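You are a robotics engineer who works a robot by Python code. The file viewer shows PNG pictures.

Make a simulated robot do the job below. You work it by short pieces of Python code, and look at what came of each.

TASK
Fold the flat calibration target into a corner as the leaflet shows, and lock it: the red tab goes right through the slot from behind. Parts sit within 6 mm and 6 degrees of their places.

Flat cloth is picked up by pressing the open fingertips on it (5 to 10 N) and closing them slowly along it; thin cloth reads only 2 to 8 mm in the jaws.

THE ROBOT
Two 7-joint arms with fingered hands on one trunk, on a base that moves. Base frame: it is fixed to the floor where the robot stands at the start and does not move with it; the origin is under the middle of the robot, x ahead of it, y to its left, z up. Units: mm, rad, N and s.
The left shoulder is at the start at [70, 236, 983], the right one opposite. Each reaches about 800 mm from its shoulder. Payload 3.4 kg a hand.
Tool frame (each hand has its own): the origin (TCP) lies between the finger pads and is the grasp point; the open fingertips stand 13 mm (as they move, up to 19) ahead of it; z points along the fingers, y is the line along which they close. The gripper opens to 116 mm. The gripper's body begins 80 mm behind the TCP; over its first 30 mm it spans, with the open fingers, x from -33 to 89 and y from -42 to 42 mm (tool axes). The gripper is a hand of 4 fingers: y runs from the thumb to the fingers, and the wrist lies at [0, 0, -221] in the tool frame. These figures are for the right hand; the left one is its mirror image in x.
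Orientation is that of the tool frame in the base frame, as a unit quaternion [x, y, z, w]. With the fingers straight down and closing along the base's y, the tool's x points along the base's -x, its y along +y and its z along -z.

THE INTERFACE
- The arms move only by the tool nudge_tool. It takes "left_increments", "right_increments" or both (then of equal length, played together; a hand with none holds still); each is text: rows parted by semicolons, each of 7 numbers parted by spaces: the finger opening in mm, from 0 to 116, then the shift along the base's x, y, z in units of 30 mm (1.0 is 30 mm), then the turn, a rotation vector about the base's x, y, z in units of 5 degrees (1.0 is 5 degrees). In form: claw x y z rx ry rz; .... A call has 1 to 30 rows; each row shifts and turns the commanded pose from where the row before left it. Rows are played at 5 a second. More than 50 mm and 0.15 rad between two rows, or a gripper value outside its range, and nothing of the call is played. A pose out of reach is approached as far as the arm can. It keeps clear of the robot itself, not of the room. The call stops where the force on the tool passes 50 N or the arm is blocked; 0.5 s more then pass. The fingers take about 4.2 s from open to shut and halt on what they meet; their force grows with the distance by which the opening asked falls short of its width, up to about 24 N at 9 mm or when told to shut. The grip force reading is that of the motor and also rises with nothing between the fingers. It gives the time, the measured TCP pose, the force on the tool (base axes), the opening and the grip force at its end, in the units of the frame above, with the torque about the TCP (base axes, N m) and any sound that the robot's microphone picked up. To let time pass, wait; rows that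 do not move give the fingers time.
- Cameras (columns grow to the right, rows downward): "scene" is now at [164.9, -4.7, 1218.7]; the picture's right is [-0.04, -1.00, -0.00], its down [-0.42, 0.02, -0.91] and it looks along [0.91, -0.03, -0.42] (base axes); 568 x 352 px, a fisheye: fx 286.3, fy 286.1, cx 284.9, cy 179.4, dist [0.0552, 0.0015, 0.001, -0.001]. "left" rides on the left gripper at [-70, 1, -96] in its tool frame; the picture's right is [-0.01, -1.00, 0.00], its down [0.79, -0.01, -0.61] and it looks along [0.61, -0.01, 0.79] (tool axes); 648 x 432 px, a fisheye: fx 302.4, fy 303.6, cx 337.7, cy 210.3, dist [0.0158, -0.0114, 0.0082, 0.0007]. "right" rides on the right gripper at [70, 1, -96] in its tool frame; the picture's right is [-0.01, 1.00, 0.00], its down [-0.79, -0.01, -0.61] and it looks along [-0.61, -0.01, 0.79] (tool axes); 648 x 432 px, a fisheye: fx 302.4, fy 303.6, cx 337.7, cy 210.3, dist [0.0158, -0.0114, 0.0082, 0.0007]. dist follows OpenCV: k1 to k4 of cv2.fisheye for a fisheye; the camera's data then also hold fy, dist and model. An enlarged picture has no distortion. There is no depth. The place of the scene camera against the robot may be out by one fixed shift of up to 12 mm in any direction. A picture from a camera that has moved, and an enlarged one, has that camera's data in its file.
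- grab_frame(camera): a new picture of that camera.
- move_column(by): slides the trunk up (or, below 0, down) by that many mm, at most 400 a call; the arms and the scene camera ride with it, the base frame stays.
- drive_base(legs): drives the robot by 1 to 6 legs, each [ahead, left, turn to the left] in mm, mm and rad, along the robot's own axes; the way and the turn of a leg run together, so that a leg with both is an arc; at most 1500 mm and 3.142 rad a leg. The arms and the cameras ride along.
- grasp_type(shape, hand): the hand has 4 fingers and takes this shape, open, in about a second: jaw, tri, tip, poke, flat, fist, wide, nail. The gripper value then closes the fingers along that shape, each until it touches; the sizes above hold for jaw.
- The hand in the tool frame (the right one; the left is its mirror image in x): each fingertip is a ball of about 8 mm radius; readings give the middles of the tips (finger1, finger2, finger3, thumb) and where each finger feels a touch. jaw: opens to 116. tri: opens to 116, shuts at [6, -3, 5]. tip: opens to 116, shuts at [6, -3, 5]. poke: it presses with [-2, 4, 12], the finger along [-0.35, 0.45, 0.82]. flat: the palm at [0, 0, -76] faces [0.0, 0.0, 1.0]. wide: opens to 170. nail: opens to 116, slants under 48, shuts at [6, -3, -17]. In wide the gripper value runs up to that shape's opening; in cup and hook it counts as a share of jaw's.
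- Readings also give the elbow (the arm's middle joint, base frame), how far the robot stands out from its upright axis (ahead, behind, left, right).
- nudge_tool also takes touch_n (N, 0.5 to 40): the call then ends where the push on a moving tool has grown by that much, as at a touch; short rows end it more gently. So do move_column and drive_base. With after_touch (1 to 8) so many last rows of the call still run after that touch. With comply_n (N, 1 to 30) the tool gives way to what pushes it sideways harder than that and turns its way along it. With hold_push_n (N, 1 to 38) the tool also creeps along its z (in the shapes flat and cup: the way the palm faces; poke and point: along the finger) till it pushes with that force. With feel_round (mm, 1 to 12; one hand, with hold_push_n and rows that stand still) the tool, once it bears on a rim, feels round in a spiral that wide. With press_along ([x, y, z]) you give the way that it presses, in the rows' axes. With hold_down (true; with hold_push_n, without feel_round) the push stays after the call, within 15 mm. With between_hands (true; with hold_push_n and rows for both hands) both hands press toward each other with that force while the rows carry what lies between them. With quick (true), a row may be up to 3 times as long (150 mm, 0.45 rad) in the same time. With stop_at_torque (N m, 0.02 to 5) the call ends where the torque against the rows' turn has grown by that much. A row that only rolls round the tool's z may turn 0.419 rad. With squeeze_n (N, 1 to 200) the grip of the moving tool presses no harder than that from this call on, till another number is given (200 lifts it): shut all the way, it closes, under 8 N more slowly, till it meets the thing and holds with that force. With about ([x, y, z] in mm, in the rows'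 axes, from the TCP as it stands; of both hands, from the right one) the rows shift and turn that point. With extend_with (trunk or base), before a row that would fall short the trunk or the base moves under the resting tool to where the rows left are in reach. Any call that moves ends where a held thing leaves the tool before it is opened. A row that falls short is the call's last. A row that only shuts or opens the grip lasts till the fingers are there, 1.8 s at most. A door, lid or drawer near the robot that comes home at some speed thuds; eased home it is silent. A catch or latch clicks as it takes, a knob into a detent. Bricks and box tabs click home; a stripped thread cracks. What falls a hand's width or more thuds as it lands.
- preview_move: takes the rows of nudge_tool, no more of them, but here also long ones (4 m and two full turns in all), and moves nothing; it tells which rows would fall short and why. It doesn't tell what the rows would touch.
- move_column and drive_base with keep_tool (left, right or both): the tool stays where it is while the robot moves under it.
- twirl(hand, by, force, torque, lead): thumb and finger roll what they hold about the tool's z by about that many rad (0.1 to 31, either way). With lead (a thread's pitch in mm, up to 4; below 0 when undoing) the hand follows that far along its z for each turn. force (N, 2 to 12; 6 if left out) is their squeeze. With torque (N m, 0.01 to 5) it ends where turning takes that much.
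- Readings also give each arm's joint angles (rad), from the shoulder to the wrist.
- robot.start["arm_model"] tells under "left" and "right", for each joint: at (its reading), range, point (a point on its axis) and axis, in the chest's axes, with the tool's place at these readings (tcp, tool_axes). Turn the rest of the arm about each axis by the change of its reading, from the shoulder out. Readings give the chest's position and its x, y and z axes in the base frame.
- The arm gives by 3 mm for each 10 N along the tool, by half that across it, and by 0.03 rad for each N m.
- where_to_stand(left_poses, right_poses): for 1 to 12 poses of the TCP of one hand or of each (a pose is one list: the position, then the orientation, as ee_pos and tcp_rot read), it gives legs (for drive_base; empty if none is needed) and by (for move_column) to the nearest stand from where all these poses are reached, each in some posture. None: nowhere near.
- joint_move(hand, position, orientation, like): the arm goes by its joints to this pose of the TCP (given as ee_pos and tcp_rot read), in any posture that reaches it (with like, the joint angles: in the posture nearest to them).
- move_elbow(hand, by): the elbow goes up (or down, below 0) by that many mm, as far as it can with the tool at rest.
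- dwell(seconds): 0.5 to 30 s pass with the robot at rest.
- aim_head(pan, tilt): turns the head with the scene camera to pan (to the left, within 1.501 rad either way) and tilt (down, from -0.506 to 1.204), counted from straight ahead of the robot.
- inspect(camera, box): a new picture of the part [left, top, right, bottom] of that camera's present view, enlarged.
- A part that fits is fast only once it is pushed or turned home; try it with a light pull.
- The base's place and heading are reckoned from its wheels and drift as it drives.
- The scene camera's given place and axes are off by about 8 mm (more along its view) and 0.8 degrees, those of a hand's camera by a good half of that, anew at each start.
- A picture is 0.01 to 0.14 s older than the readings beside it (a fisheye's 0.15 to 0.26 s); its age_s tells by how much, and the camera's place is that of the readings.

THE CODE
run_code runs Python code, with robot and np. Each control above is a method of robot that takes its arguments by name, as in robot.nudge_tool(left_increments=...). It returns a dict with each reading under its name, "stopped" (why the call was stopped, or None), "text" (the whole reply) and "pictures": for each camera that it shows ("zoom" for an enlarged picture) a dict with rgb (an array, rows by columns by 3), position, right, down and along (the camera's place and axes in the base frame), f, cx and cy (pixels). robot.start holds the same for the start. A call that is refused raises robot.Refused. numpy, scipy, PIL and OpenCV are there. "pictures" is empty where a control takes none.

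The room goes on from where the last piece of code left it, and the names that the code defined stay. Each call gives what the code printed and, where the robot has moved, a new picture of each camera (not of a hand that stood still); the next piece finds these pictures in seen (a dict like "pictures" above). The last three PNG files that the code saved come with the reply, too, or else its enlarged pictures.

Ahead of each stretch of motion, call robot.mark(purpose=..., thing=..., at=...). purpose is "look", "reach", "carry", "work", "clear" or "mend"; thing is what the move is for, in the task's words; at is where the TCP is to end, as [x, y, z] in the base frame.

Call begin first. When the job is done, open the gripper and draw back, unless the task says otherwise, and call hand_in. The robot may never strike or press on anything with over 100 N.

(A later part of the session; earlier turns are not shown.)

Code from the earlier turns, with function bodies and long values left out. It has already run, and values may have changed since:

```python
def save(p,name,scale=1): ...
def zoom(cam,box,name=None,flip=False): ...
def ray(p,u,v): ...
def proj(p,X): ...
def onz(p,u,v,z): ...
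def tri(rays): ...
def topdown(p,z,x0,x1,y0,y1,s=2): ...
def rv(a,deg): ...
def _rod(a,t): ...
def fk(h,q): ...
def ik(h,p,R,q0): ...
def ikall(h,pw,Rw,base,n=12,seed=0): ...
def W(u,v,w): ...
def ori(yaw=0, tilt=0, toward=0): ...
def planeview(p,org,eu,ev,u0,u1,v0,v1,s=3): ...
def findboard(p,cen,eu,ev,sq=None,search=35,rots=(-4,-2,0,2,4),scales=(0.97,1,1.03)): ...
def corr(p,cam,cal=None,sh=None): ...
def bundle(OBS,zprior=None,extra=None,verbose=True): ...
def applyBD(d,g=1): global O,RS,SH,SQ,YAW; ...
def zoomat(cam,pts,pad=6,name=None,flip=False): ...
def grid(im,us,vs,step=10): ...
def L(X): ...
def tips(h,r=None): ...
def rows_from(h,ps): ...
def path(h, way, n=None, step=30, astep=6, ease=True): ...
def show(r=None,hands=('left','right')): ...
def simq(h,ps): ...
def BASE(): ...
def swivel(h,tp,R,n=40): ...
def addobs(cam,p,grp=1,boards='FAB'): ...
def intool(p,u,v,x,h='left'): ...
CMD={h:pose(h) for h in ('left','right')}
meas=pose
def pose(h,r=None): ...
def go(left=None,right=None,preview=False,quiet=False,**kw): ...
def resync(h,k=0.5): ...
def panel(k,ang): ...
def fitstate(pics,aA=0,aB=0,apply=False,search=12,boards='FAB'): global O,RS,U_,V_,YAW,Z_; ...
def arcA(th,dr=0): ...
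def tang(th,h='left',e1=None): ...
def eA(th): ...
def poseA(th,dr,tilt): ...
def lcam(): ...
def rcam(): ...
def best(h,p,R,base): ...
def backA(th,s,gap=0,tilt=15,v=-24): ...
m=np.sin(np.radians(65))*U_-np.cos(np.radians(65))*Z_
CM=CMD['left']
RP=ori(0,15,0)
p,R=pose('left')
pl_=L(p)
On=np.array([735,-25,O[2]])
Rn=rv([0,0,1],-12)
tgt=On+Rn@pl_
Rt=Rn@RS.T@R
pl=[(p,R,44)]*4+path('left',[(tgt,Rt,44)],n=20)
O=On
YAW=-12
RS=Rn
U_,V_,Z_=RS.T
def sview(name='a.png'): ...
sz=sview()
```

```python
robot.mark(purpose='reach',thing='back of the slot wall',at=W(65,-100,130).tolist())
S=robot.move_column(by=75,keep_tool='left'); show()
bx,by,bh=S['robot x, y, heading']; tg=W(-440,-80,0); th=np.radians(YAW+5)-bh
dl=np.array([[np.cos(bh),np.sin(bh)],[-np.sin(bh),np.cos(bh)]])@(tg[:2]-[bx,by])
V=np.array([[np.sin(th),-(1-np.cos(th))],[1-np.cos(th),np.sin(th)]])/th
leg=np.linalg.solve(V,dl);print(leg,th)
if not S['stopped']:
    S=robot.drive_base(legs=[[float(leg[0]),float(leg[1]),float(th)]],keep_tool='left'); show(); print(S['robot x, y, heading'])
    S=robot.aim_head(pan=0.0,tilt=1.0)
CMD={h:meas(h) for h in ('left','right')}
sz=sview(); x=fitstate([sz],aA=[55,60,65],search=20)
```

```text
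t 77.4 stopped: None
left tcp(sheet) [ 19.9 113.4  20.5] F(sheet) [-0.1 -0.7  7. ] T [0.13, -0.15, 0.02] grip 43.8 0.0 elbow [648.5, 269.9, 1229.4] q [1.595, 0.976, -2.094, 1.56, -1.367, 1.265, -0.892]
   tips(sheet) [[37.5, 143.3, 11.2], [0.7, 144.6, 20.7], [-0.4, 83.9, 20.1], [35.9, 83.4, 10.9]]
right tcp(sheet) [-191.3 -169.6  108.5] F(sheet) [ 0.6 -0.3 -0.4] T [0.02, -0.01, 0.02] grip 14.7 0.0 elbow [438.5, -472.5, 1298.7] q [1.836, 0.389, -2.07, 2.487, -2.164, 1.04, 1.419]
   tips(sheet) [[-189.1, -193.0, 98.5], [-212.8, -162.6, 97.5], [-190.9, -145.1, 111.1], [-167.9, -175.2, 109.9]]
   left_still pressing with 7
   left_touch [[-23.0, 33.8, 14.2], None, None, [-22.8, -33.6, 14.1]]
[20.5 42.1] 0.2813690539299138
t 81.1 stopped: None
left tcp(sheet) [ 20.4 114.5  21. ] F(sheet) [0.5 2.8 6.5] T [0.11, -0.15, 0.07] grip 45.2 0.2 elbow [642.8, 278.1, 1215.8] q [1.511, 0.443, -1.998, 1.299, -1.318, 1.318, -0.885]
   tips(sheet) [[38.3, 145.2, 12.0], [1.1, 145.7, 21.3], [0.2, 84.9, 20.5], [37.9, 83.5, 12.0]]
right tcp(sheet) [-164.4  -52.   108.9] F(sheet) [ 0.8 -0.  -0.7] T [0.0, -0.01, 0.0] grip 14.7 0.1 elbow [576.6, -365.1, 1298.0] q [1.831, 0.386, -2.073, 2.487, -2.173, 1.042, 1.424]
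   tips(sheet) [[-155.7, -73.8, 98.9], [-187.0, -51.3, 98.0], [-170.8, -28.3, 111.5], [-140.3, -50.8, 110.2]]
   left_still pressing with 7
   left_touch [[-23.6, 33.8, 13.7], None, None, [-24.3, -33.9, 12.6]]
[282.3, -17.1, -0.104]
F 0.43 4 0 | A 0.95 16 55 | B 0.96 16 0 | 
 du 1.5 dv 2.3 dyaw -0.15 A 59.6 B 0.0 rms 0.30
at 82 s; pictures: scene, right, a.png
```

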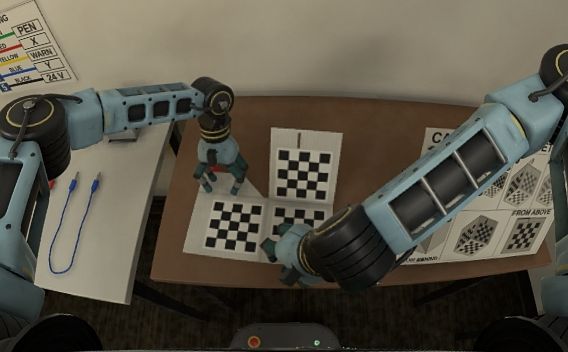

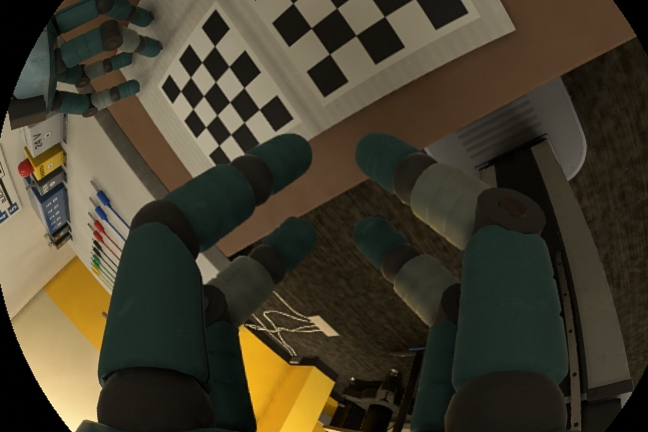

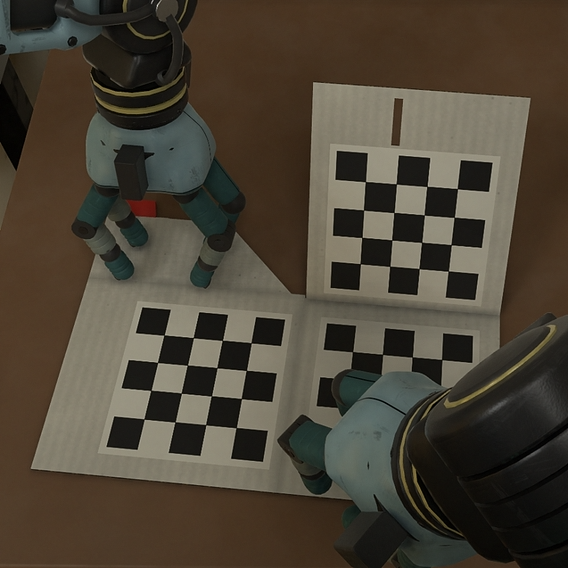

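```python
x=fitstate([sz],aA=[55,60,65],search=20,apply=True)
RT=np.array([0,-33,5.]); RR=ori(90,8,0)
def backAr(th,s,gap=0,v=-92):
    a=np.radians(th); m=np.sin(a)*U_-np.cos(a)*Z_
    return (W(0,v,0)+s*eA(th)+(10.3+gap)*m-RR@RT,RR,50)
robot.mark(purpose='reach',thing='back of the slot wall',at=backAr(58,157,6)[0].tolist())
pr=path('right',[(W(-60,-80,170),ori(110,6,225),50),(W(30,-90,190),ori(93,4,0),50),backAr(62,203,6),backAr(58,190,8),backAr(58,160,8)],n=20)
go(None,pr,preview=True); simq('right',pr+[backAr(t,155) for t in range(60,166,5)])
```

```text
F 0.43 4 0 | A 0.95 16 55 | B 0.96 16 0 | 
 du 1.5 dv 2.3 dyaw -0.15 A 59.6 B 0.0 rms 0.30
every row is in reach
right fingertips at the last pose, as now bent (base frame): [[762.0, -143.0, 984.0], [769.0, -106.0, 983.0], [800.0, -112.0, 980.0], [792.0, -149.0, 980.0]]
3 [1.88, 0.46, -2.01, 2.39, -1.9, 1.05, 1.35] 0.0 [ 566.2 -381.1 1310.9]
7 [1.91, 0.5, -1.93, 2.2, -1.59, 1.14, 1.28] 0.0 [ 559.3 -389.3 1318.9]
11 [1.89, 0.45, -1.89, 1.81, -1.32, 1.31, 1.19] 0.0 [ 566.6 -377.6 1315.9]
15 [1.79, 0.29, -1.87, 1.28, -1.19, 1.48, 1.0] 0.0 [ 587.7 -337.9 1294.9]
19 [1.71, 0.28, -1.91, 1.27, -1.22, 1.4, 1.0] 0.0 [ 592.  -335.  1272.7]
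23 [1.79, 0.38, -1.9, 1.55, -1.22, 1.38, 1.17] 0.0 [ 580.2 -360.2 1293. ]
27 [1.85, 0.44, -1.9, 1.79, -1.23, 1.35, 1.34] 0.0 [ 570.2 -376.3 1305.2]
31 [1.86, 0.47, -1.92, 1.99, -1.27, 1.28, 1.5] 0.0 [ 566.1 -382.8 1308.1]
35 [1.84, 0.45, -1.96, 2.13, -1.36, 1.2, 1.66] 0.0 [ 570.  -378.7 1301.2]
39 [1.77, 0.39, -2.04, 2.2, -1.5, 1.11, 1.8] 0.0 [ 579.7 -365.5 1283.2]
41 [1.72, 0.36, -2.09, 2.19, -1.58, 1.06, 1.86] 0.0 [ 584.7 -357.3 1269.9]
at 82 s; pictures: scene
```

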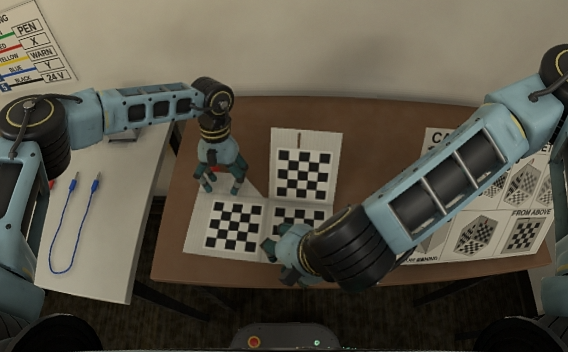

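```python
go(None,pr)
if not S['stopped']:
    robot.mark(purpose='work',thing='crease the slot wall',at=backAr(165,155)[0].tolist())
    go(None,[backAr(59,156,4)]+[backAr(t,155) for t in (61,65,70,75,80,85,90,95,100,105,110,115,120,125,130,135,139,143,145)]); tang(145,'right')
sz=sview(); x=fitstate([sz],boards='B',search=20)
```

```text
right miss [0.3 0.6 0.6] [ 0.  -0.  -0.1]
t 87.5 stopped: None
left tcp(sheet) [ 17.6 109.9  18.6] F(sheet) [-0.2 -1.4  7.4] T [-0.01, -0.17, -0.05] grip 44.7 0.1 elbow [641.7, 275.2, 1216.1] q [1.511, 0.447, -1.997, 1.306, -1.318, 1.312, -0.888]
   tips(sheet) [[36.0, 141.9, 9.2], [-1.6, 141.1, 18.7], [-2.6, 80.3, 18.3], [34.0, 78.5, 8.3]]
right tcp(sheet) [ 68.7 -91.4 136.1] F(sheet) [0.9 0.4 0.4] T [-0.01, 0.02, 0.01] grip 49.6 0.1 elbow [592.7, -333.9, 1274.6] q [1.724, 0.274, -1.922, 1.279, -1.215, 1.395, 1.016]
   tips(sheet) [[34.7, -110.6, 135.8], [36.0, -72.1, 135.6], [101.2, -72.5, 127.0], [100.8, -110.5, 128.0]]
   left_still pressing with 7
   left_touch [[-23.4, 34.4, 12.5], None, None, [-23.7, -33.7, 13.9]]
   right joints allow a turn about the tool's z of [2.094, -4.014]
right miss [-0.8 -0.3  1. ] [ 0.  -0.  -0.1]
t 92.3 stopped: None
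left tcp(sheet) [ 17.8 110.3  18.2] F(sheet) [-0.6  0.4  8.2] T [-0.24, -0.08, -0.02] grip 43.6 0.1 elbow [643.7, 274.0, 1216.0] q [1.508, 0.445, -1.997, 1.3, -1.318, 1.312, -0.89]
   tips(sheet) [[36.2, 140.8, 9.9], [-1.4, 141.5, 18.3], [-2.3, 80.7, 17.9], [33.6, 78.9, 8.9]]
right tcp(sheet) [-153.9  -92.3  107.8] F(sheet) [-0.2  0.1 -0.4] T [-0.02, -0.03, 0.0] grip 50.1 0.0 elbow [575.1, -369.8, 1298.6] q [1.824, 0.407, -2.007, 2.176, -1.417, 1.138, 1.749]
   tips(sheet) [[-187.9, -111.5, 107.5], [-186.5, -73.0, 107.3], [-121.3, -73.4, 98.7], [-121.3, -111.3, 98.0]]
   left_still pressing with 7
   left_touch [[-23.4, 32.5, 13.1], None, None, [-23.2, -33.6, 12.7]]
   right joints allow a turn about the tool's z of [2.094, -4.712]
radial -0.05 tangential 0.45
B 0.95 16 0 | 
 du -0.6 dv 0.2 dyaw -0.33 A 0.0 B -0.1 rms 0.16
at 92 s; pictures: scene, right, a.png
```

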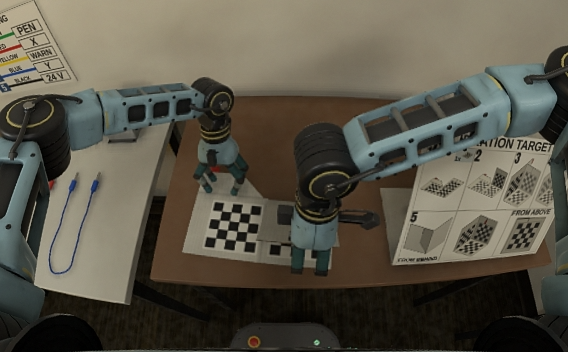

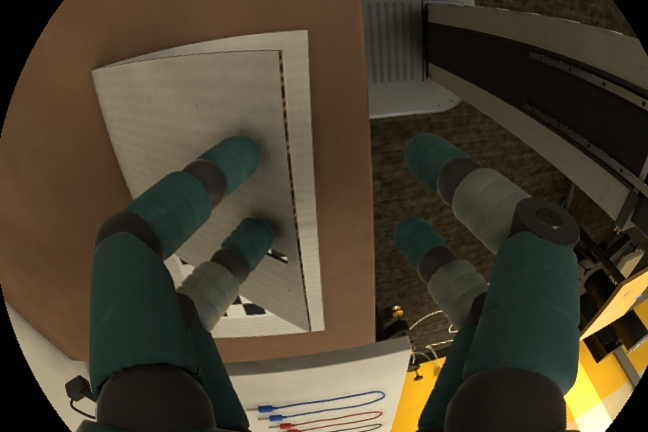

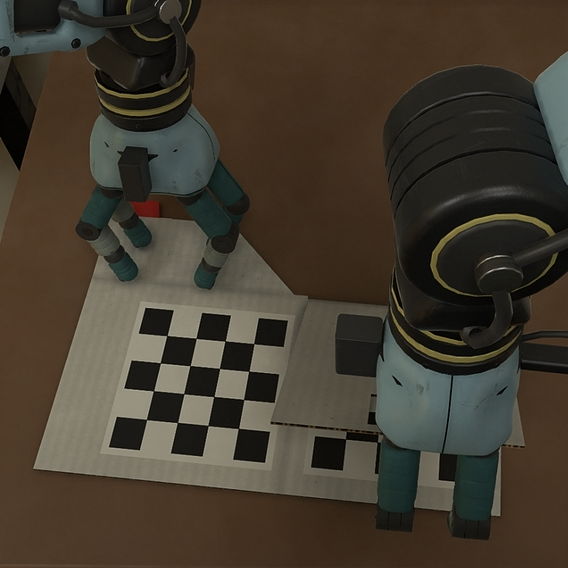

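```python
go(None,[backAr(t,155) for t in (147,150,153,156,159,162,164,165)],touch_n=3); tang(165,'right')
if not S['stopped']:
    S=robot.dwell(seconds=1.5); print(S['right_mean force']); tang(165,'right')
    go(None,[backAr(t,155) for t in (163,159,154,148,142,136,130,124,118,112,106,101,96,92,88,85,83)]); tang(83,'right')
    x=fitstate([rcam()],aA=[80,85,90,95,100,105])
    zz=zoomat('right',tips('right'),pad=60,name='b.png')
sz=sview(); x=fitstate([sz],aA=[80,85,90,95,100,105])
```

```text
right miss [0.9 0.3 0.5] [ 0.  -0.  -0.1]
t 94.9 stopped: None
left tcp(sheet) [ 17.6 110.2  18.2] F(sheet) [ 0.6 -0.8  6.4] T [0.0, -0.12, 0.07] grip 43.6 0.0 elbow [644.8, 278.3, 1219.6] q [1.51, 0.443, -1.998, 1.3, -1.319, 1.314, -0.885]
   tips(sheet) [[35.9, 140.8, 9.9], [-1.7, 141.4, 18.4], [-2.5, 80.6, 17.8], [33.4, 79.7, 10.1]]
right tcp(sheet) [-178.1  -91.7   60.1] F(sheet) [ 0.7 -0.1  0.5] T [0.01, 0.02, 0.0] grip 50.1 0.0 elbow [587.7, -352.1, 1276.0] q [1.749, 0.33, -2.11, 2.192, -1.569, 1.038, 1.871]
   tips(sheet) [[-212.1, -110.9, 59.8], [-210.8, -72.4, 59.6], [-145.6, -72.8, 51.0], [-145.6, -110.7, 50.3]]
   left_still pressing with 7
   left_touch [[-23.0, 32.0, 12.9], None, None, [-22.6, -31.5, 13.4]]
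   right joints allow a turn about the tool's z of [1.047, -4.712]
radial -0.57 tangential -0.67
[0.2, -0.26, 0.21]
radial -0.18 tangential -0.27
right miss [0.4 1.2 0.2] [ 0.   0.1 -0.1]
t 100.2 stopped: None
left tcp(sheet) [ 17.8 110.3  18.4] F(sheet) [-0.5 -0.2  7.3] T [-0.03, -0.08, 0.02] grip 43.5 0.0 elbow [639.5, 277.9, 1217.5] q [1.511, 0.447, -1.997, 1.304, -1.319, 1.312, -0.885]
   tips(sheet) [[36.0, 140.1, 9.8], [-1.5, 141.4, 18.5], [-2.2, 80.6, 18.1], [34.2, 79.8, 9.7]]
right tcp(sheet) [ -2.5 -90.8 162.3] F(sheet) [ 0.1 -0.6 -0.4] T [0.0, -0.01, 0.04] grip 50.1 0.0 elbow [574.6, -369.2, 1300.0] q [1.82, 0.4, -1.899, 1.651, -1.218, 1.372, 1.25]
   tips(sheet) [[-36.5, -109.9, 162.1], [-35.2, -71.4, 161.9], [30.0, -71.8, 153.1], [28.9, -110.0, 153.0]]
   left_still pressing with 7
   left_touch [[-23.0, 32.7, 12.9], None, None, [-22.4, -32.5, 14.2]]
   right joints allow a turn about the tool's z of [2.094, -4.189]
radial -0.38 tangential -0.16
F 0.79 15 0 | A 0.09 0 80 | B 0.68 11 0 | 
 du 1.7 dv 1.1 dyaw -0.22 A 0.0 B -1.5 rms 0.31
F 0.96 16 0 | A 0.85 16 90 | B 0.96 16 0 | 
 du -0.1 dv 0.6 dyaw -0.36 A 93.0 B -0.3 rms 0.30
at 100 s; pictures: scene, right, b.png, a.png
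```

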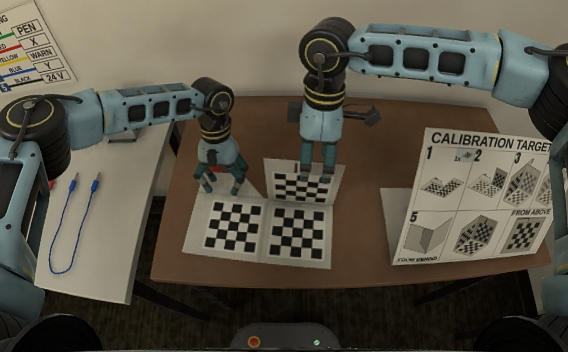

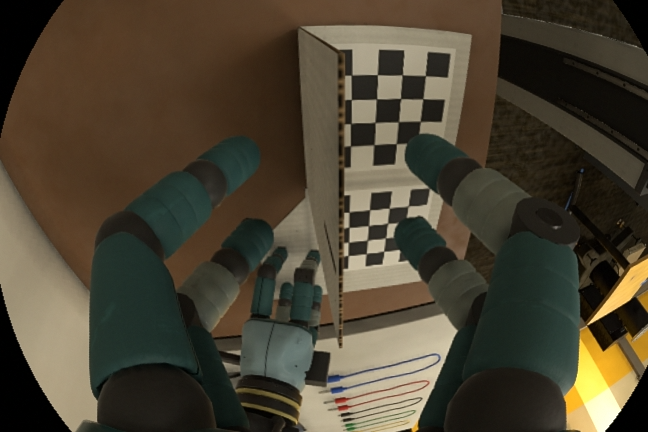

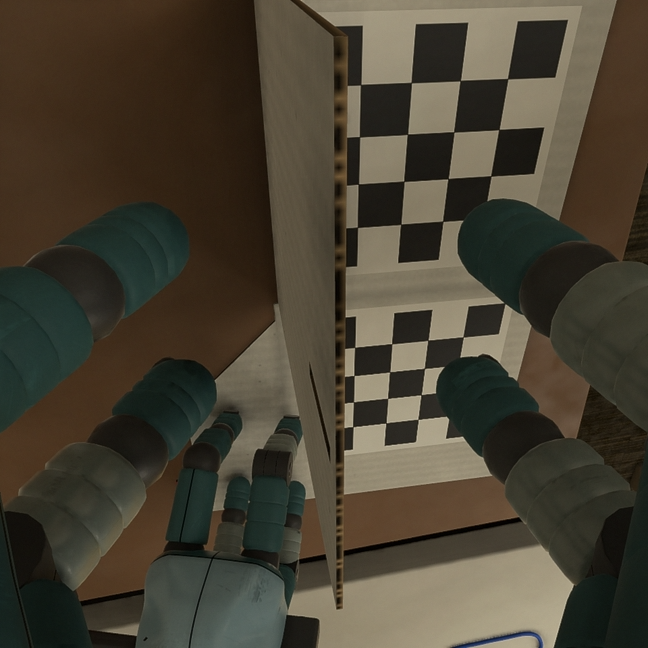

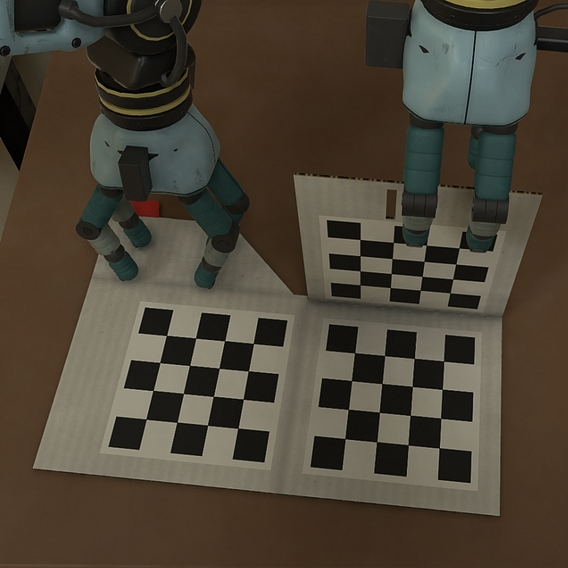

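```python
TH=2.3
# wall hinges taken at mid-thickness
def wallpt(s,a): # top-face point at distance s, angle a (rad): (horizontal, up)
    return s*np.cos(a)-TH/2*np.sin(a), -TH/2+s*np.sin(a)+TH/2*np.cos(a)
x=fitstate([sz],boards='FB',apply=True)
addobs('right',seen['right'],grp=2,boards='FB'); addobs('scene',zoom('scene',[175,185,345,275]),grp=2,boards='FB')
addobs('left',robot.grab_frame(camera='left')['pictures']['left'],grp=2,boards='FB')
CMD['left']=meas('left')
RH2=ori(90,15,270)
pr=path('right',[(W(-3,-91,196),RR,50),(W(-45,-94,200),ori(90,4,0),50),(W(-85,-97,170),ori(90,6,270),50),(W(-95,-97,30),RH2,50)],n=20)
pl=path('left',[(W(16,111,42),pose('left')[1],44),(W(-45,130,70),ori(80,8,45),44)],n=20)
go(pl,pr,preview=True); simq('right',pr)
```

```text
F 0.96 16 0 | B 0.96 16 0 | 
 du -0.1 dv 0.5 dyaw -0.41 A 0.0 B -0.5 rms 0.19
right F 0.79 15 | right B 0.69 11 | 
scene F 0.96 16 | scene B 0.96 16 | 
left F 0.03 0 | left B 0.65 11 | 
every row is in reach
left fingertips at the last pose, as now bent (base frame): [[692.0, 142.0, 917.0], [678.0, 106.0, 920.0], [734.0, 84.0, 915.0], [747.0, 119.0, 911.0]]
right fingertips at the last pose, as now bent (base frame): [[584.0, -110.0, 871.0], [592.0, -74.0, 881.0], [656.0, -88.0, 882.0], [649.0, -124.0, 872.0]]
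3 [1.88, 0.42, -1.86, 1.69, -1.18, 1.42, 1.28] 0.0 [ 571.6 -372.6 1316.4]
7 [1.93, 0.52, -1.88, 2.02, -1.3, 1.28, 1.51] 0.0 [ 555.7 -397.3 1324.5]
11 [1.85, 0.59, -1.98, 2.18, -1.54, 1.08, 1.64] 0.0 [ 552.1 -414.6 1299. ]
15 [1.72, 0.6, -2.08, 2.17, -1.74, 0.93, 1.68] 0.0 [ 555.2 -418.2 1266.9]
19 [1.63, 0.6, -2.14, 2.13, -1.88, 0.83, 1.7] 0.0 [ 555.9 -418.9 1241.8]
at 100 s; pictures: scene, 153_zoom.png
```

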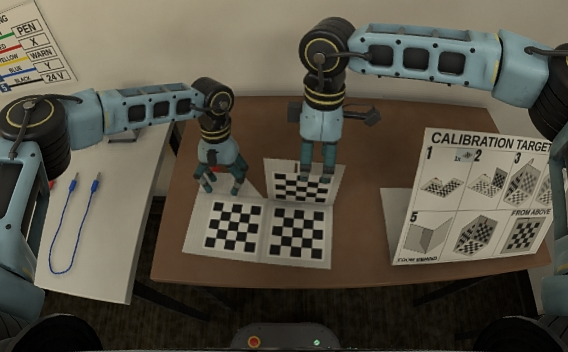

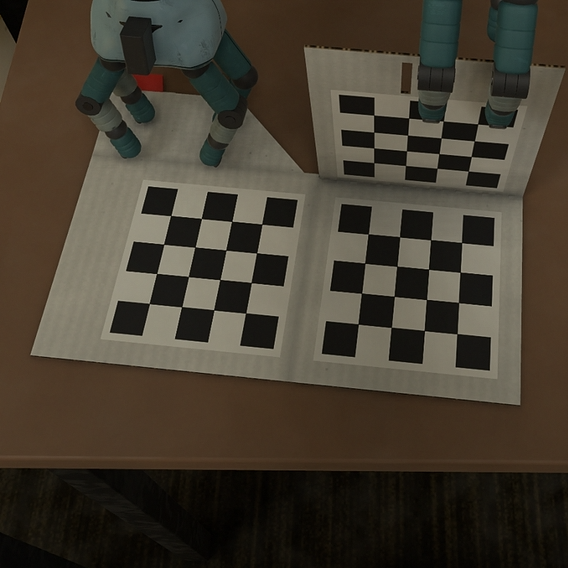

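```python
def then(h,first,way,n):
    CM=CMD[h]; CMD[h]=first[-1][:2]; o=first+path(h,way,n=n); CMD[h]=CM; return o
p,R=pose('left')
pl=then('left',[(p+Z_*d,R,44) for d in (3,9,18,28)],[(W(-45,130,70),ori(80,8,45),44)],16)
pr=path('right',[(W(-4,-91,200),RR,50),(W(-50,-94,205),ori(90,4,0),50),(W(-88,-97,172),ori(90,6,270),50),(W(-95,-97,28),RH2,50)],n=20)
robot.mark(purpose='reach',thing='floor panel and outer edge of the side wall',at=W(-95,-97,18).tolist())
go(pl,pr); CMD['left']=meas('left')
p,R=pose('right')
go(None,[(p+[0,0,-2*i],R,50) for i in range(1,9)],touch_n=2.5,quiet=True); print(S['stopped'],L(tips('right')))
robot.mark(purpose='work',thing='hold down the floor panel',at=W(-95,-97,18).tolist())
p,R=pose('right')
go(None,[(p,R,50)]*5,hold_push_n=16,press_along=[0,0,-1],hold_down=True,quiet=True)
robot.mark(purpose='reach',thing='outer edge of the side wall',at=W(-108,154,-6).tolist())
S=robot.grasp_type(shape='nail',hand='left')
sz=sview(None); x=fitstate([sz],boards='FB',apply=True)
RB=ori(180,6,90)
pl=path('left',[(W(-95,150,45),ori(155,6,90),36),(W(-108,154,8),RB,36)],n=18)
go(pl,preview=True)
```

```text
left miss [-0.9  1.9 -0.9] [-0.2  0.2 -0. ]
right miss [-0.6  0.1  0.1] [-0.2  0.1  0.2]
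t 104.8 stopped: None
left tcp(sheet) [-45.9 131.9  69.1] F(sheet) [ 0.7 -0.4  1.1] T [-0.02, 0.02, -0.03] grip 43.8 0.0 elbow [599.9, 372.7, 1265.3] q [1.756, 0.826, -2.114, 1.908, -1.428, 1.124, 0.712]
   tips(sheet) [[-72.6, 155.8, 64.7], [-79.9, 118.2, 69.1], [-20.3, 107.5, 63.5], [-13.6, 144.2, 60.3]]
right tcp(sheet) [-95.6 -96.9  28.1] F(sheet) [1.  0.2 0. ] T [-0.02, 0.04, -0.02] grip 50.1 0.1 elbow [557.5, -412.9, 1248.3] q [1.658, 0.572, -2.176, 2.122, -1.861, 0.805, 1.712]
   tips(sheet) [[-129.2, -114.3, 18.5], [-127.9, -77.0, 28.2], [-62.1, -77.2, 28.6], [-62.9, -114.5, 19.4]]
   left joints allow a turn about the tool's z of [3.665, -2.443]
   right joints allow a turn about the tool's z of [1.396, -4.887]
stopped in row 6 (right hand): the force on the tool changed by as much as was asked; the commanded pose now lies on the row's line, as far along as the tool got [[-128.  -112.9   10. ]
 [-126.8  -75.6   19.7]
 [ -61.   -75.9   20.1]
 [ -61.8 -113.2   10.9]]
F 0.59 10 0 | B 0.96 16 0 | 
 du -0.3 dv -0.1 dyaw 0.05 A 0.0 B -0.3 rms 0.18
every row is in reach
left fingertips at the last pose, as now bent (base frame): [[624.0, 87.0, 861.0], [662.0, 79.0, 861.0], [687.0, 206.0, 847.0], [650.0, 213.0, 848.0]]
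at 109 s; pictures: scene, right, left, 162_zoom.png
```

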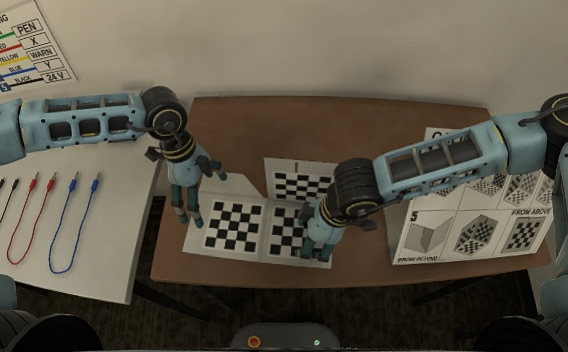

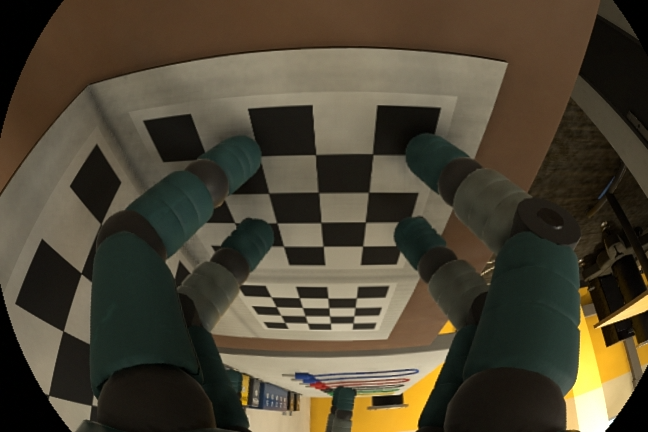

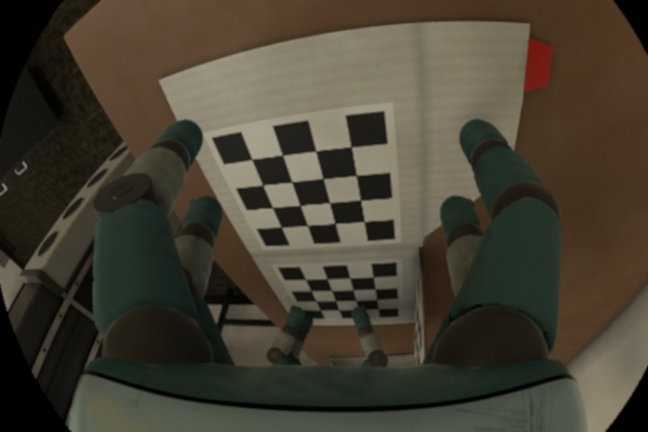

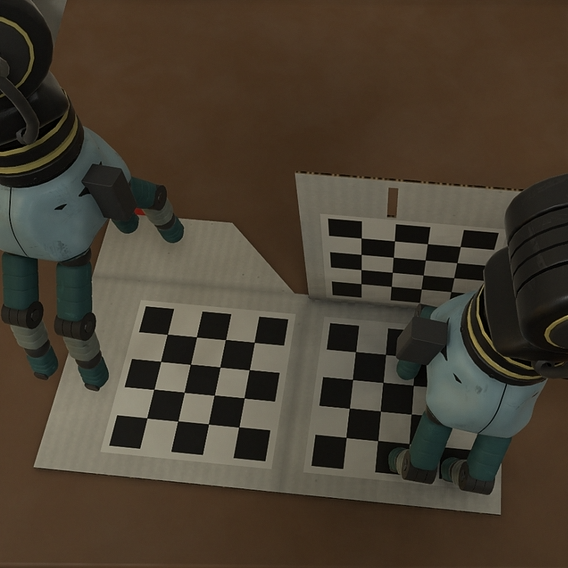

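```python
addobs('right',seen['right'],grp=2,boards='FB'); addobs('left',seen['left'],grp=2,boards='FB')
pl=path('left',[(W(-95,150,48),ori(155,6,90),36),(W(-108,154,10),RB,36)],n=20)
go(pl); print(S['left_fingertips'])
if abs(S['left_grip_width']-36)<3 and not S['stopped']:
    p,R=pose('left')
    go([(p+[0,0,-3*i],R,36) for i in range(1,4)]+[(p+[0,0,-9-1.5*i],R,36) for i in range(1,9)],touch_n=2)
zb=zoomat('left',tips('left')[2:],pad=55,name='b.png')
```

```text
right F 0.74 11 | right B 0.91 16 | 
left F 0.84 15 | left B 0.96 16 | 
left miss [-1.  -0.9  0.1] [-0.2 -0.  -0.1]
t 113.1 stopped: None
left tcp(sheet) [-109.   153.1   10.1] F(sheet) [0.3 0.8 0.4] T [-0.03, 0.02, 0.03] grip 35.6 0.0 elbow [556.2, 418.2, 1224.2] q [1.56, 1.058, -2.128, 2.15, -1.852, 1.016, 2.62]
   tips(sheet) [[-128.6, 129.8, 28.5], [-90.7, 129.8, 30.0], [-89.8, 180.3, 24.1], [-127.6, 179.8, 24.3]]
right tcp(sheet) [-94.4 -95.5  19.2] F(sheet) [ 0.8  0.1 14.4] T [-0.27, 0.1, 0.01] grip 50.3 0.0 elbow [562.4, -411.1, 1242.1] q [1.637, 0.564, -2.178, 2.1, -1.866, 0.799, 1.705]
   tips(sheet) [[-127.2, -112.8, 10.2], [-126.7, -75.6, 19.3], [-60.9, -75.9, 19.5], [-61.1, -112.9, 10.2]]
   right_still pressing with 16
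   right_touch [[23.7, 35.1, 12.5], None, None, [22.8, -36.1, 13.8]]
   left joints allow a turn about the tool's z of [5.585, -0.349]
[[-19.5, 25.2, -15.7], [18.4, 25.2, -17.2], [19.2, -25.6, -16.8], [-18.6, -25.0, -17.0]]
left miss [-0.5 -1.3  4.7] [-0.2  0.1 -0.2]
t 115.7 stopped: stopped in row 10 (left hand): the force on the tool changed by as much as was asked; the commanded pose now lies on the row's line, as far along as the tool got
left tcp(sheet) [-108.5  152.7   -6.3] F(sheet) [ 0.7  0.  -0.2] T [0.01, 0.01, 0.01] grip 35.9 0.0 elbow [560.0, 414.3, 1217.4] q [1.518, 1.031, -2.131, 2.115, -1.881, 0.984, 2.627]
   tips(sheet) [[-128.1, 129.4, 12.1], [-90.2, 129.4, 13.6], [-89.2, 179.8, 7.6], [-127.0, 179.4, 7.9]]
right tcp(sheet) [-94.3 -95.4  19.4] F(sheet) [ 1.   0.7 15.5] T [-0.3, 0.13, 0.17] grip 50.0 0.0 elbow [562.4, -411.1, 1242.1] q [1.637, 0.564, -2.18, 2.101, -1.876, 0.801, 1.709]
   tips(sheet) [[-127.0, -112.8, 10.2], [-126.7, -75.6, 19.2], [-60.9, -75.7, 19.9], [-61.4, -112.5, 10.2]]
   left_touch [None, None, None, [-19.3, -23.3, -7.6]]
   right_still pressing with 16
   right_touch [[23.6, 35.9, 13.4], None, None, [23.5, -36.4, 12.5]]
   left joints allow a turn about the tool's z of [5.585, -0.349]
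   stopped in row 10 (left hand) the force on the tool changed by as much as was asked; the commanded pose now lies on the row's line, as far along as the tool got
at 116 s; pictures: scene, left, b.png
```

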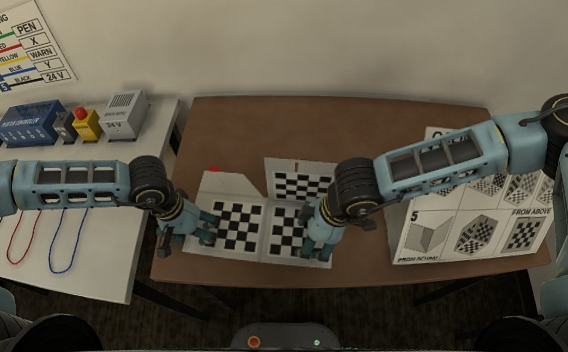

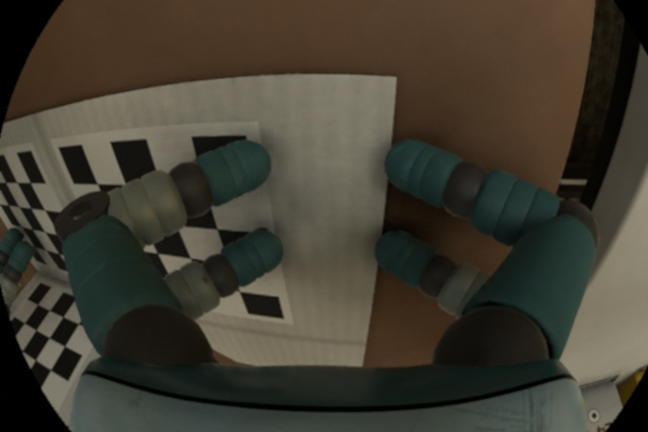

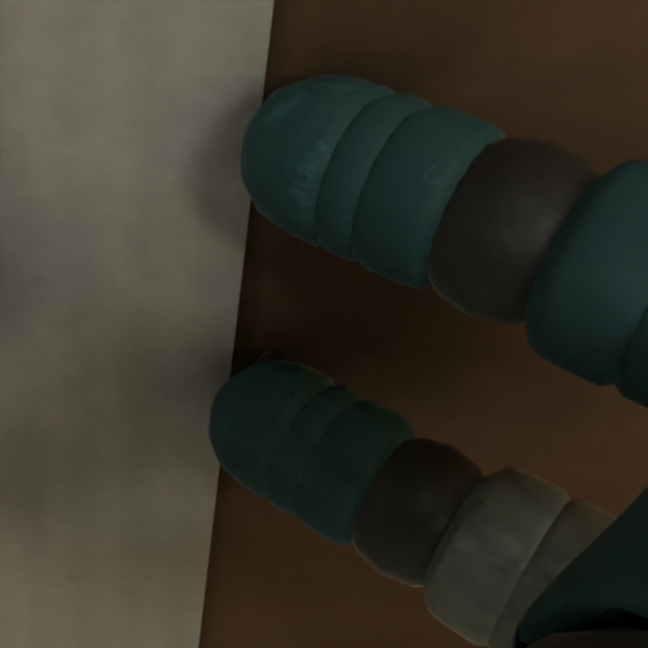

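```python
robot.mark(purpose='work',thing='fold up the side wall',at=W(-108,-22,176).tolist())
p,R=pose('left')
go([(p-V_*d-0.3*Z_,R,36) for d in (1,2.2,3.4,4.6,5.6)]); print(S['left_fingertips'])
zb=zoomat('left',tips('left')[2:],pad=55,name='b.png')
```

```text
left miss [0.8 1.  0.8] [-0.2  0.1 -0.1]
t 116.9 stopped: None
left tcp(sheet) [-107.7  148.    -5.8] F(sheet) [0.5 2.6 1.6] T [0.0, 0.02, 0.01] grip 36.4 0.1 elbow [565.1, 409.9, 1217.6] q [1.515, 1.019, -2.128, 2.115, -1.885, 0.988, 2.641]
   tips(sheet) [[-127.2, 124.7, 12.6], [-89.3, 124.8, 14.1], [-88.4, 175.3, 8.1], [-126.7, 176.0, 7.9]]
right tcp(sheet) [-94.5 -95.5  19.4] F(sheet) [ 0.8 -0.8 15.7] T [-0.29, 0.21, 0.03] grip 50.1 0.0 elbow [562.4, -411.1, 1242.1] q [1.637, 0.564, -2.18, 2.103, -1.878, 0.801, 1.714]
   tips(sheet) [[-127.3, -112.8, 10.2], [-126.8, -75.6, 19.3], [-61.0, -76.0, 19.9], [-61.7, -112.7, 10.2]]
   left_touch [None, None, [21.4, -23.7, -9.2], [-19.3, -23.4, -9.0]]
   right_still pressing with 16
   right_touch [[23.3, 36.2, 12.9], None, None, [22.7, -36.1, 13.6]]
   left joints allow a turn about the tool's z of [5.585, -0.349]
[[-19.5, 25.2, -15.7], [18.4, 25.2, -17.2], [19.2, -25.6, -16.8], [-19.1, -26.3, -16.6]]
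at 117 s; pictures: scene, left, b.png
```

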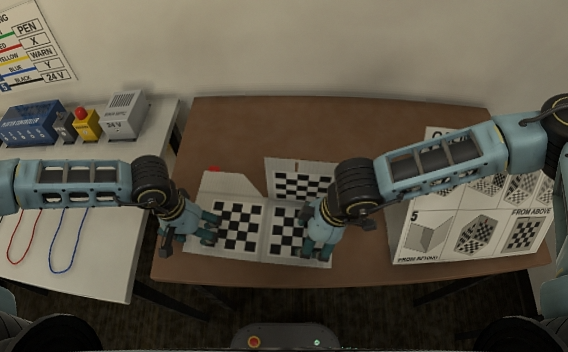

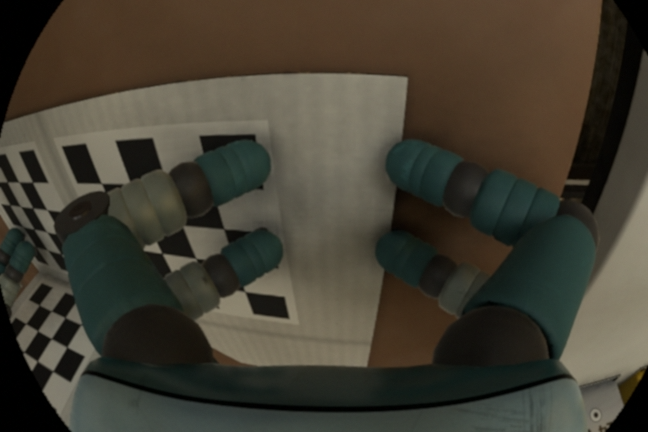

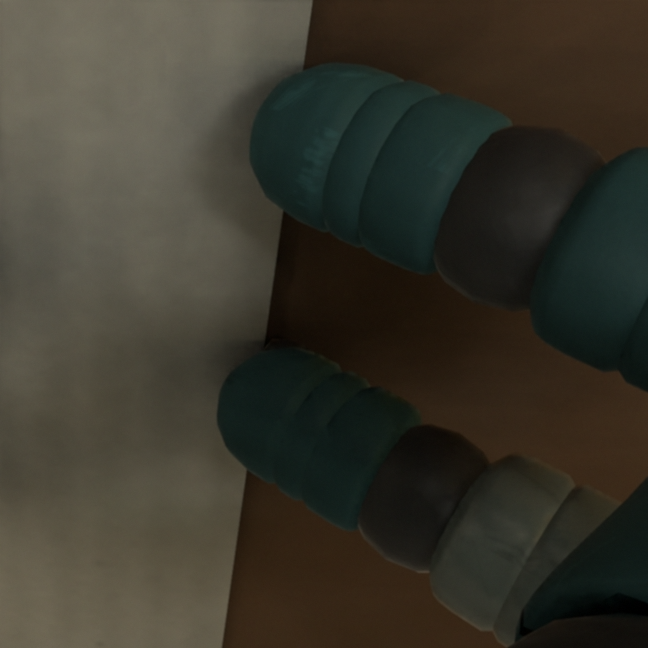

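```python
def eB(th): a=np.radians(th); return np.cos(a)*V_+np.sin(a)*Z_
HB=W(-108.5,2.6,0); CTB=np.array([0,-23.6,-8.2]); RB0=pose('left')[1].copy()
def poseB(th,dr,tilt):
    R=rv(U_,-(tilt-6))@RB0; return (HB+(170+dr)*eB(th)-R@CTB,R,36)
print(L(poseB(-0.3,-1.2,6)[0]),L(pose('left')[0]))
pl=[poseB(-0.3,-2.3,6),poseB(-0.3,-3.3,6),poseB(-0.2,-3.6,6)]+[poseB(t,-4.0,6+6*max(0,t-14)/36) for t in (0.4,1.5,3,5,8,11,14,18,22,26,30,34,38,42,46,49,50)]
go(pl); tang(50,e1=V_)
zb=zoomat('left',tips('left')[2:],pad=55,name='b.png')
sz=sview(); x=fitstate([sz],aA=92,aB=[0,45,50,55])
```

```text
[-108.5  147.1   -6.6] [-108.5  147.1   -6.6]
left miss [0.2 2.4 2.5] [ 0.3 -0.2 -0. ]
t 121.4 stopped: None
left tcp(sheet) [-108.3   86.9  126.5] F(sheet) [-3.3  6.6  8.1] T [0.15, -0.01, 0.08] grip 35.1 0.4 elbow [563.7, 408.8, 1259.1] q [1.733, 1.021, -1.915, 2.3, -1.564, 1.173, 2.721]
   tips(sheet) [[-128.0, 66.8, 148.2], [-89.6, 67.1, 148.2], [-89.1, 116.4, 138.0], [-127.5, 115.4, 138.3]]
right tcp(sheet) [-94.6 -95.9  19.4] F(sheet) [ 1.7 -3.7 14.8] T [-0.34, 0.11, -0.09] grip 50.0 0.0 elbow [559.1, -413.1, 1240.7] q [1.639, 0.562, -2.182, 2.101, -1.88, 0.803, 1.717]
   tips(sheet) [[-128.6, -113.2, 9.6], [-126.9, -75.8, 19.2], [-61.1, -76.4, 19.9], [-61.9, -111.9, 9.9]]
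   left_touch [None, None, [19.1, -24.9, -7.3], [-19.5, -23.6, -7.1]]
   right_still pressing with 16
   right_touch [[23.0, 36.4, 12.6], None, None, [23.1, -36.3, 14.2]]
   left joints allow a turn about the tool's z of [5.585, -0.175]
radial 10.43 tangential 0.17
F 0.58 10 0 | A 0.85 15 92 | B 0.81 13 50 | 
 du -1.2 dv -1.4 dyaw 0.36 A 92.3 B 49.9 rms 0.35
at 121 s; pictures: scene, left, b.png, a.png
```

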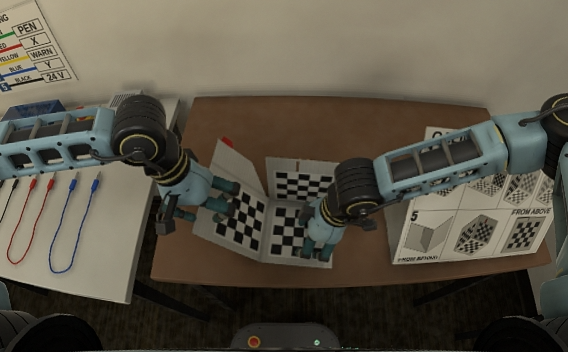

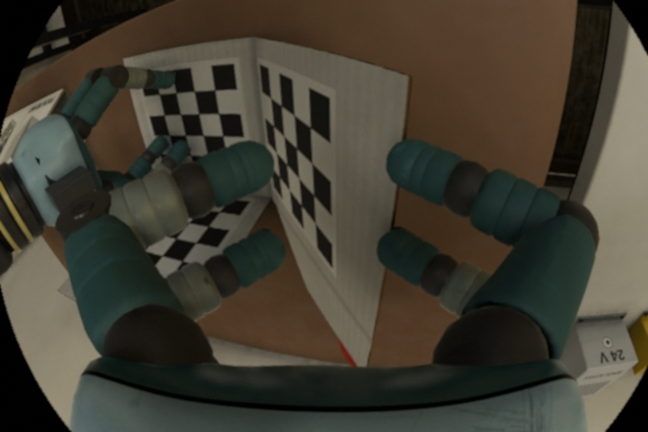

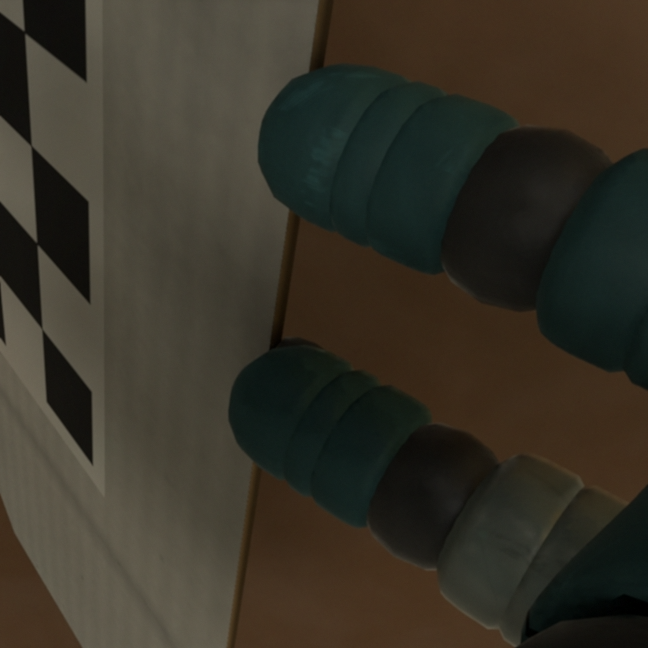

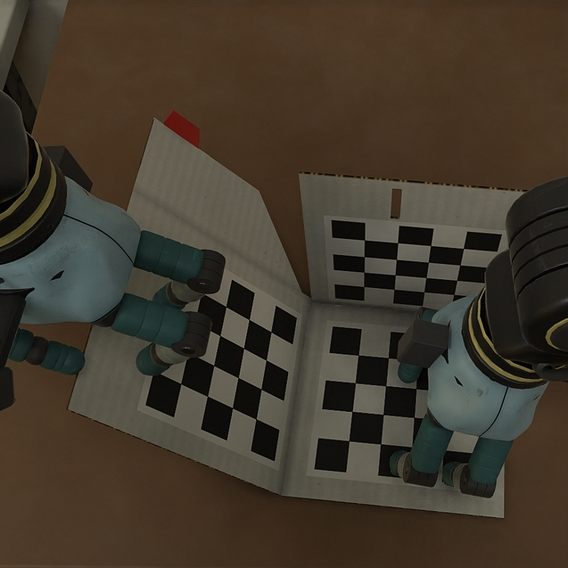

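```python
HB=HB-U_*0.8
ts=(52,55,59,63,67,71,75,78,80)
pl=[poseB(t,-3.8+0.6*(t-50)/30,12-4*(t-50)/30) for t in ts]
go(pl+[poseB(t,-3.2,8) for t in (83,86,89,91)],preview=True); simq('left',pl+[poseB(t,-3.2,8) for t in (83,86,89,91)])
go(pl); tang(80,e1=V_)
zb=zoomat('left',tips('left')[2:],pad=55,name='b.png')
sz=sview(); x=fitstate([sz],aA=92,aB=[75,80,85])
```

```text
every row is in reach
left fingertips at the last pose, as now bent (base frame): [[597.0, -45.0, 1033.0], [634.0, -52.0, 1033.0], [644.0, -4.0, 1026.0], [607.0, 3.0, 1026.0]]
3 [1.76, 0.88, -1.87, 2.28, -1.52, 1.21, 2.84] 0.0 [ 590.5  382.8 1271.3]
7 [1.78, 0.69, -1.82, 2.22, -1.49, 1.24, 2.97] 0.0 [ 617.   340.2 1283.6]
11 [2.04, 0.48, -2.03, 2.17, -1.31, 1.03, 3.0] 0.0 [ 619.4  291.4 1346.3]
12 [2.07, 0.45, -2.06, 2.16, -1.28, 0.99, 3.0] 0.0 [ 618.4  282.  1355.1]
left miss [ 0.6 -1.5  3.1] [ 0.2 -0.  -0.1]
t 123.8 stopped: None
left tcp(sheet) [-108.7    5.6  162.5] F(sheet) [0.9 0.8 6. ] T [0.12, -0.06, 0.0] grip 32.6 0.8 elbow [620.6, 330.6, 1287.2] q [1.799, 0.667, -1.82, 2.224, -1.473, 1.244, 2.995]
   tips(sheet) [[-128.0, -16.9, 182.3], [-90.0, -15.6, 182.8], [-90.4, 32.2, 177.1], [-127.0, 32.8, 176.9]]
right tcp(sheet) [-95.5 -95.6  20. ] F(sheet) [ 0.9 -0.8 14.9] T [-0.3, 0.15, 0.18] grip 50.0 0.0 elbow [559.1, -413.1, 1240.7] q [1.639, 0.562, -2.18, 2.101, -1.876, 0.801, 1.712]
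   tips(sheet) [[-129.4, -113.2, 10.3], [-127.9, -75.8, 19.9], [-62.1, -76.0, 20.4], [-62.3, -112.8, 10.8]]
   left_touch [None, None, [19.3, -23.4, -9.0], [-18.6, -22.8, -9.1]]
   right_still pressing with 16
   right_touch [[23.4, 37.3, 13.4], None, None, [23.6, -36.5, 14.4]]
   left joints allow a turn about the tool's z of [5.934, 0.0]
radial 6.05 tangential 0.27
F 0.5 10 0 | A 0.72 12 92 | B 0.72 9 80 | 
 du -1.7 dv -0.7 dyaw 0.54 A 92.2 B 80.3 rms 0.41
at 124 s; pictures: scene, left, b.png, a.png
```

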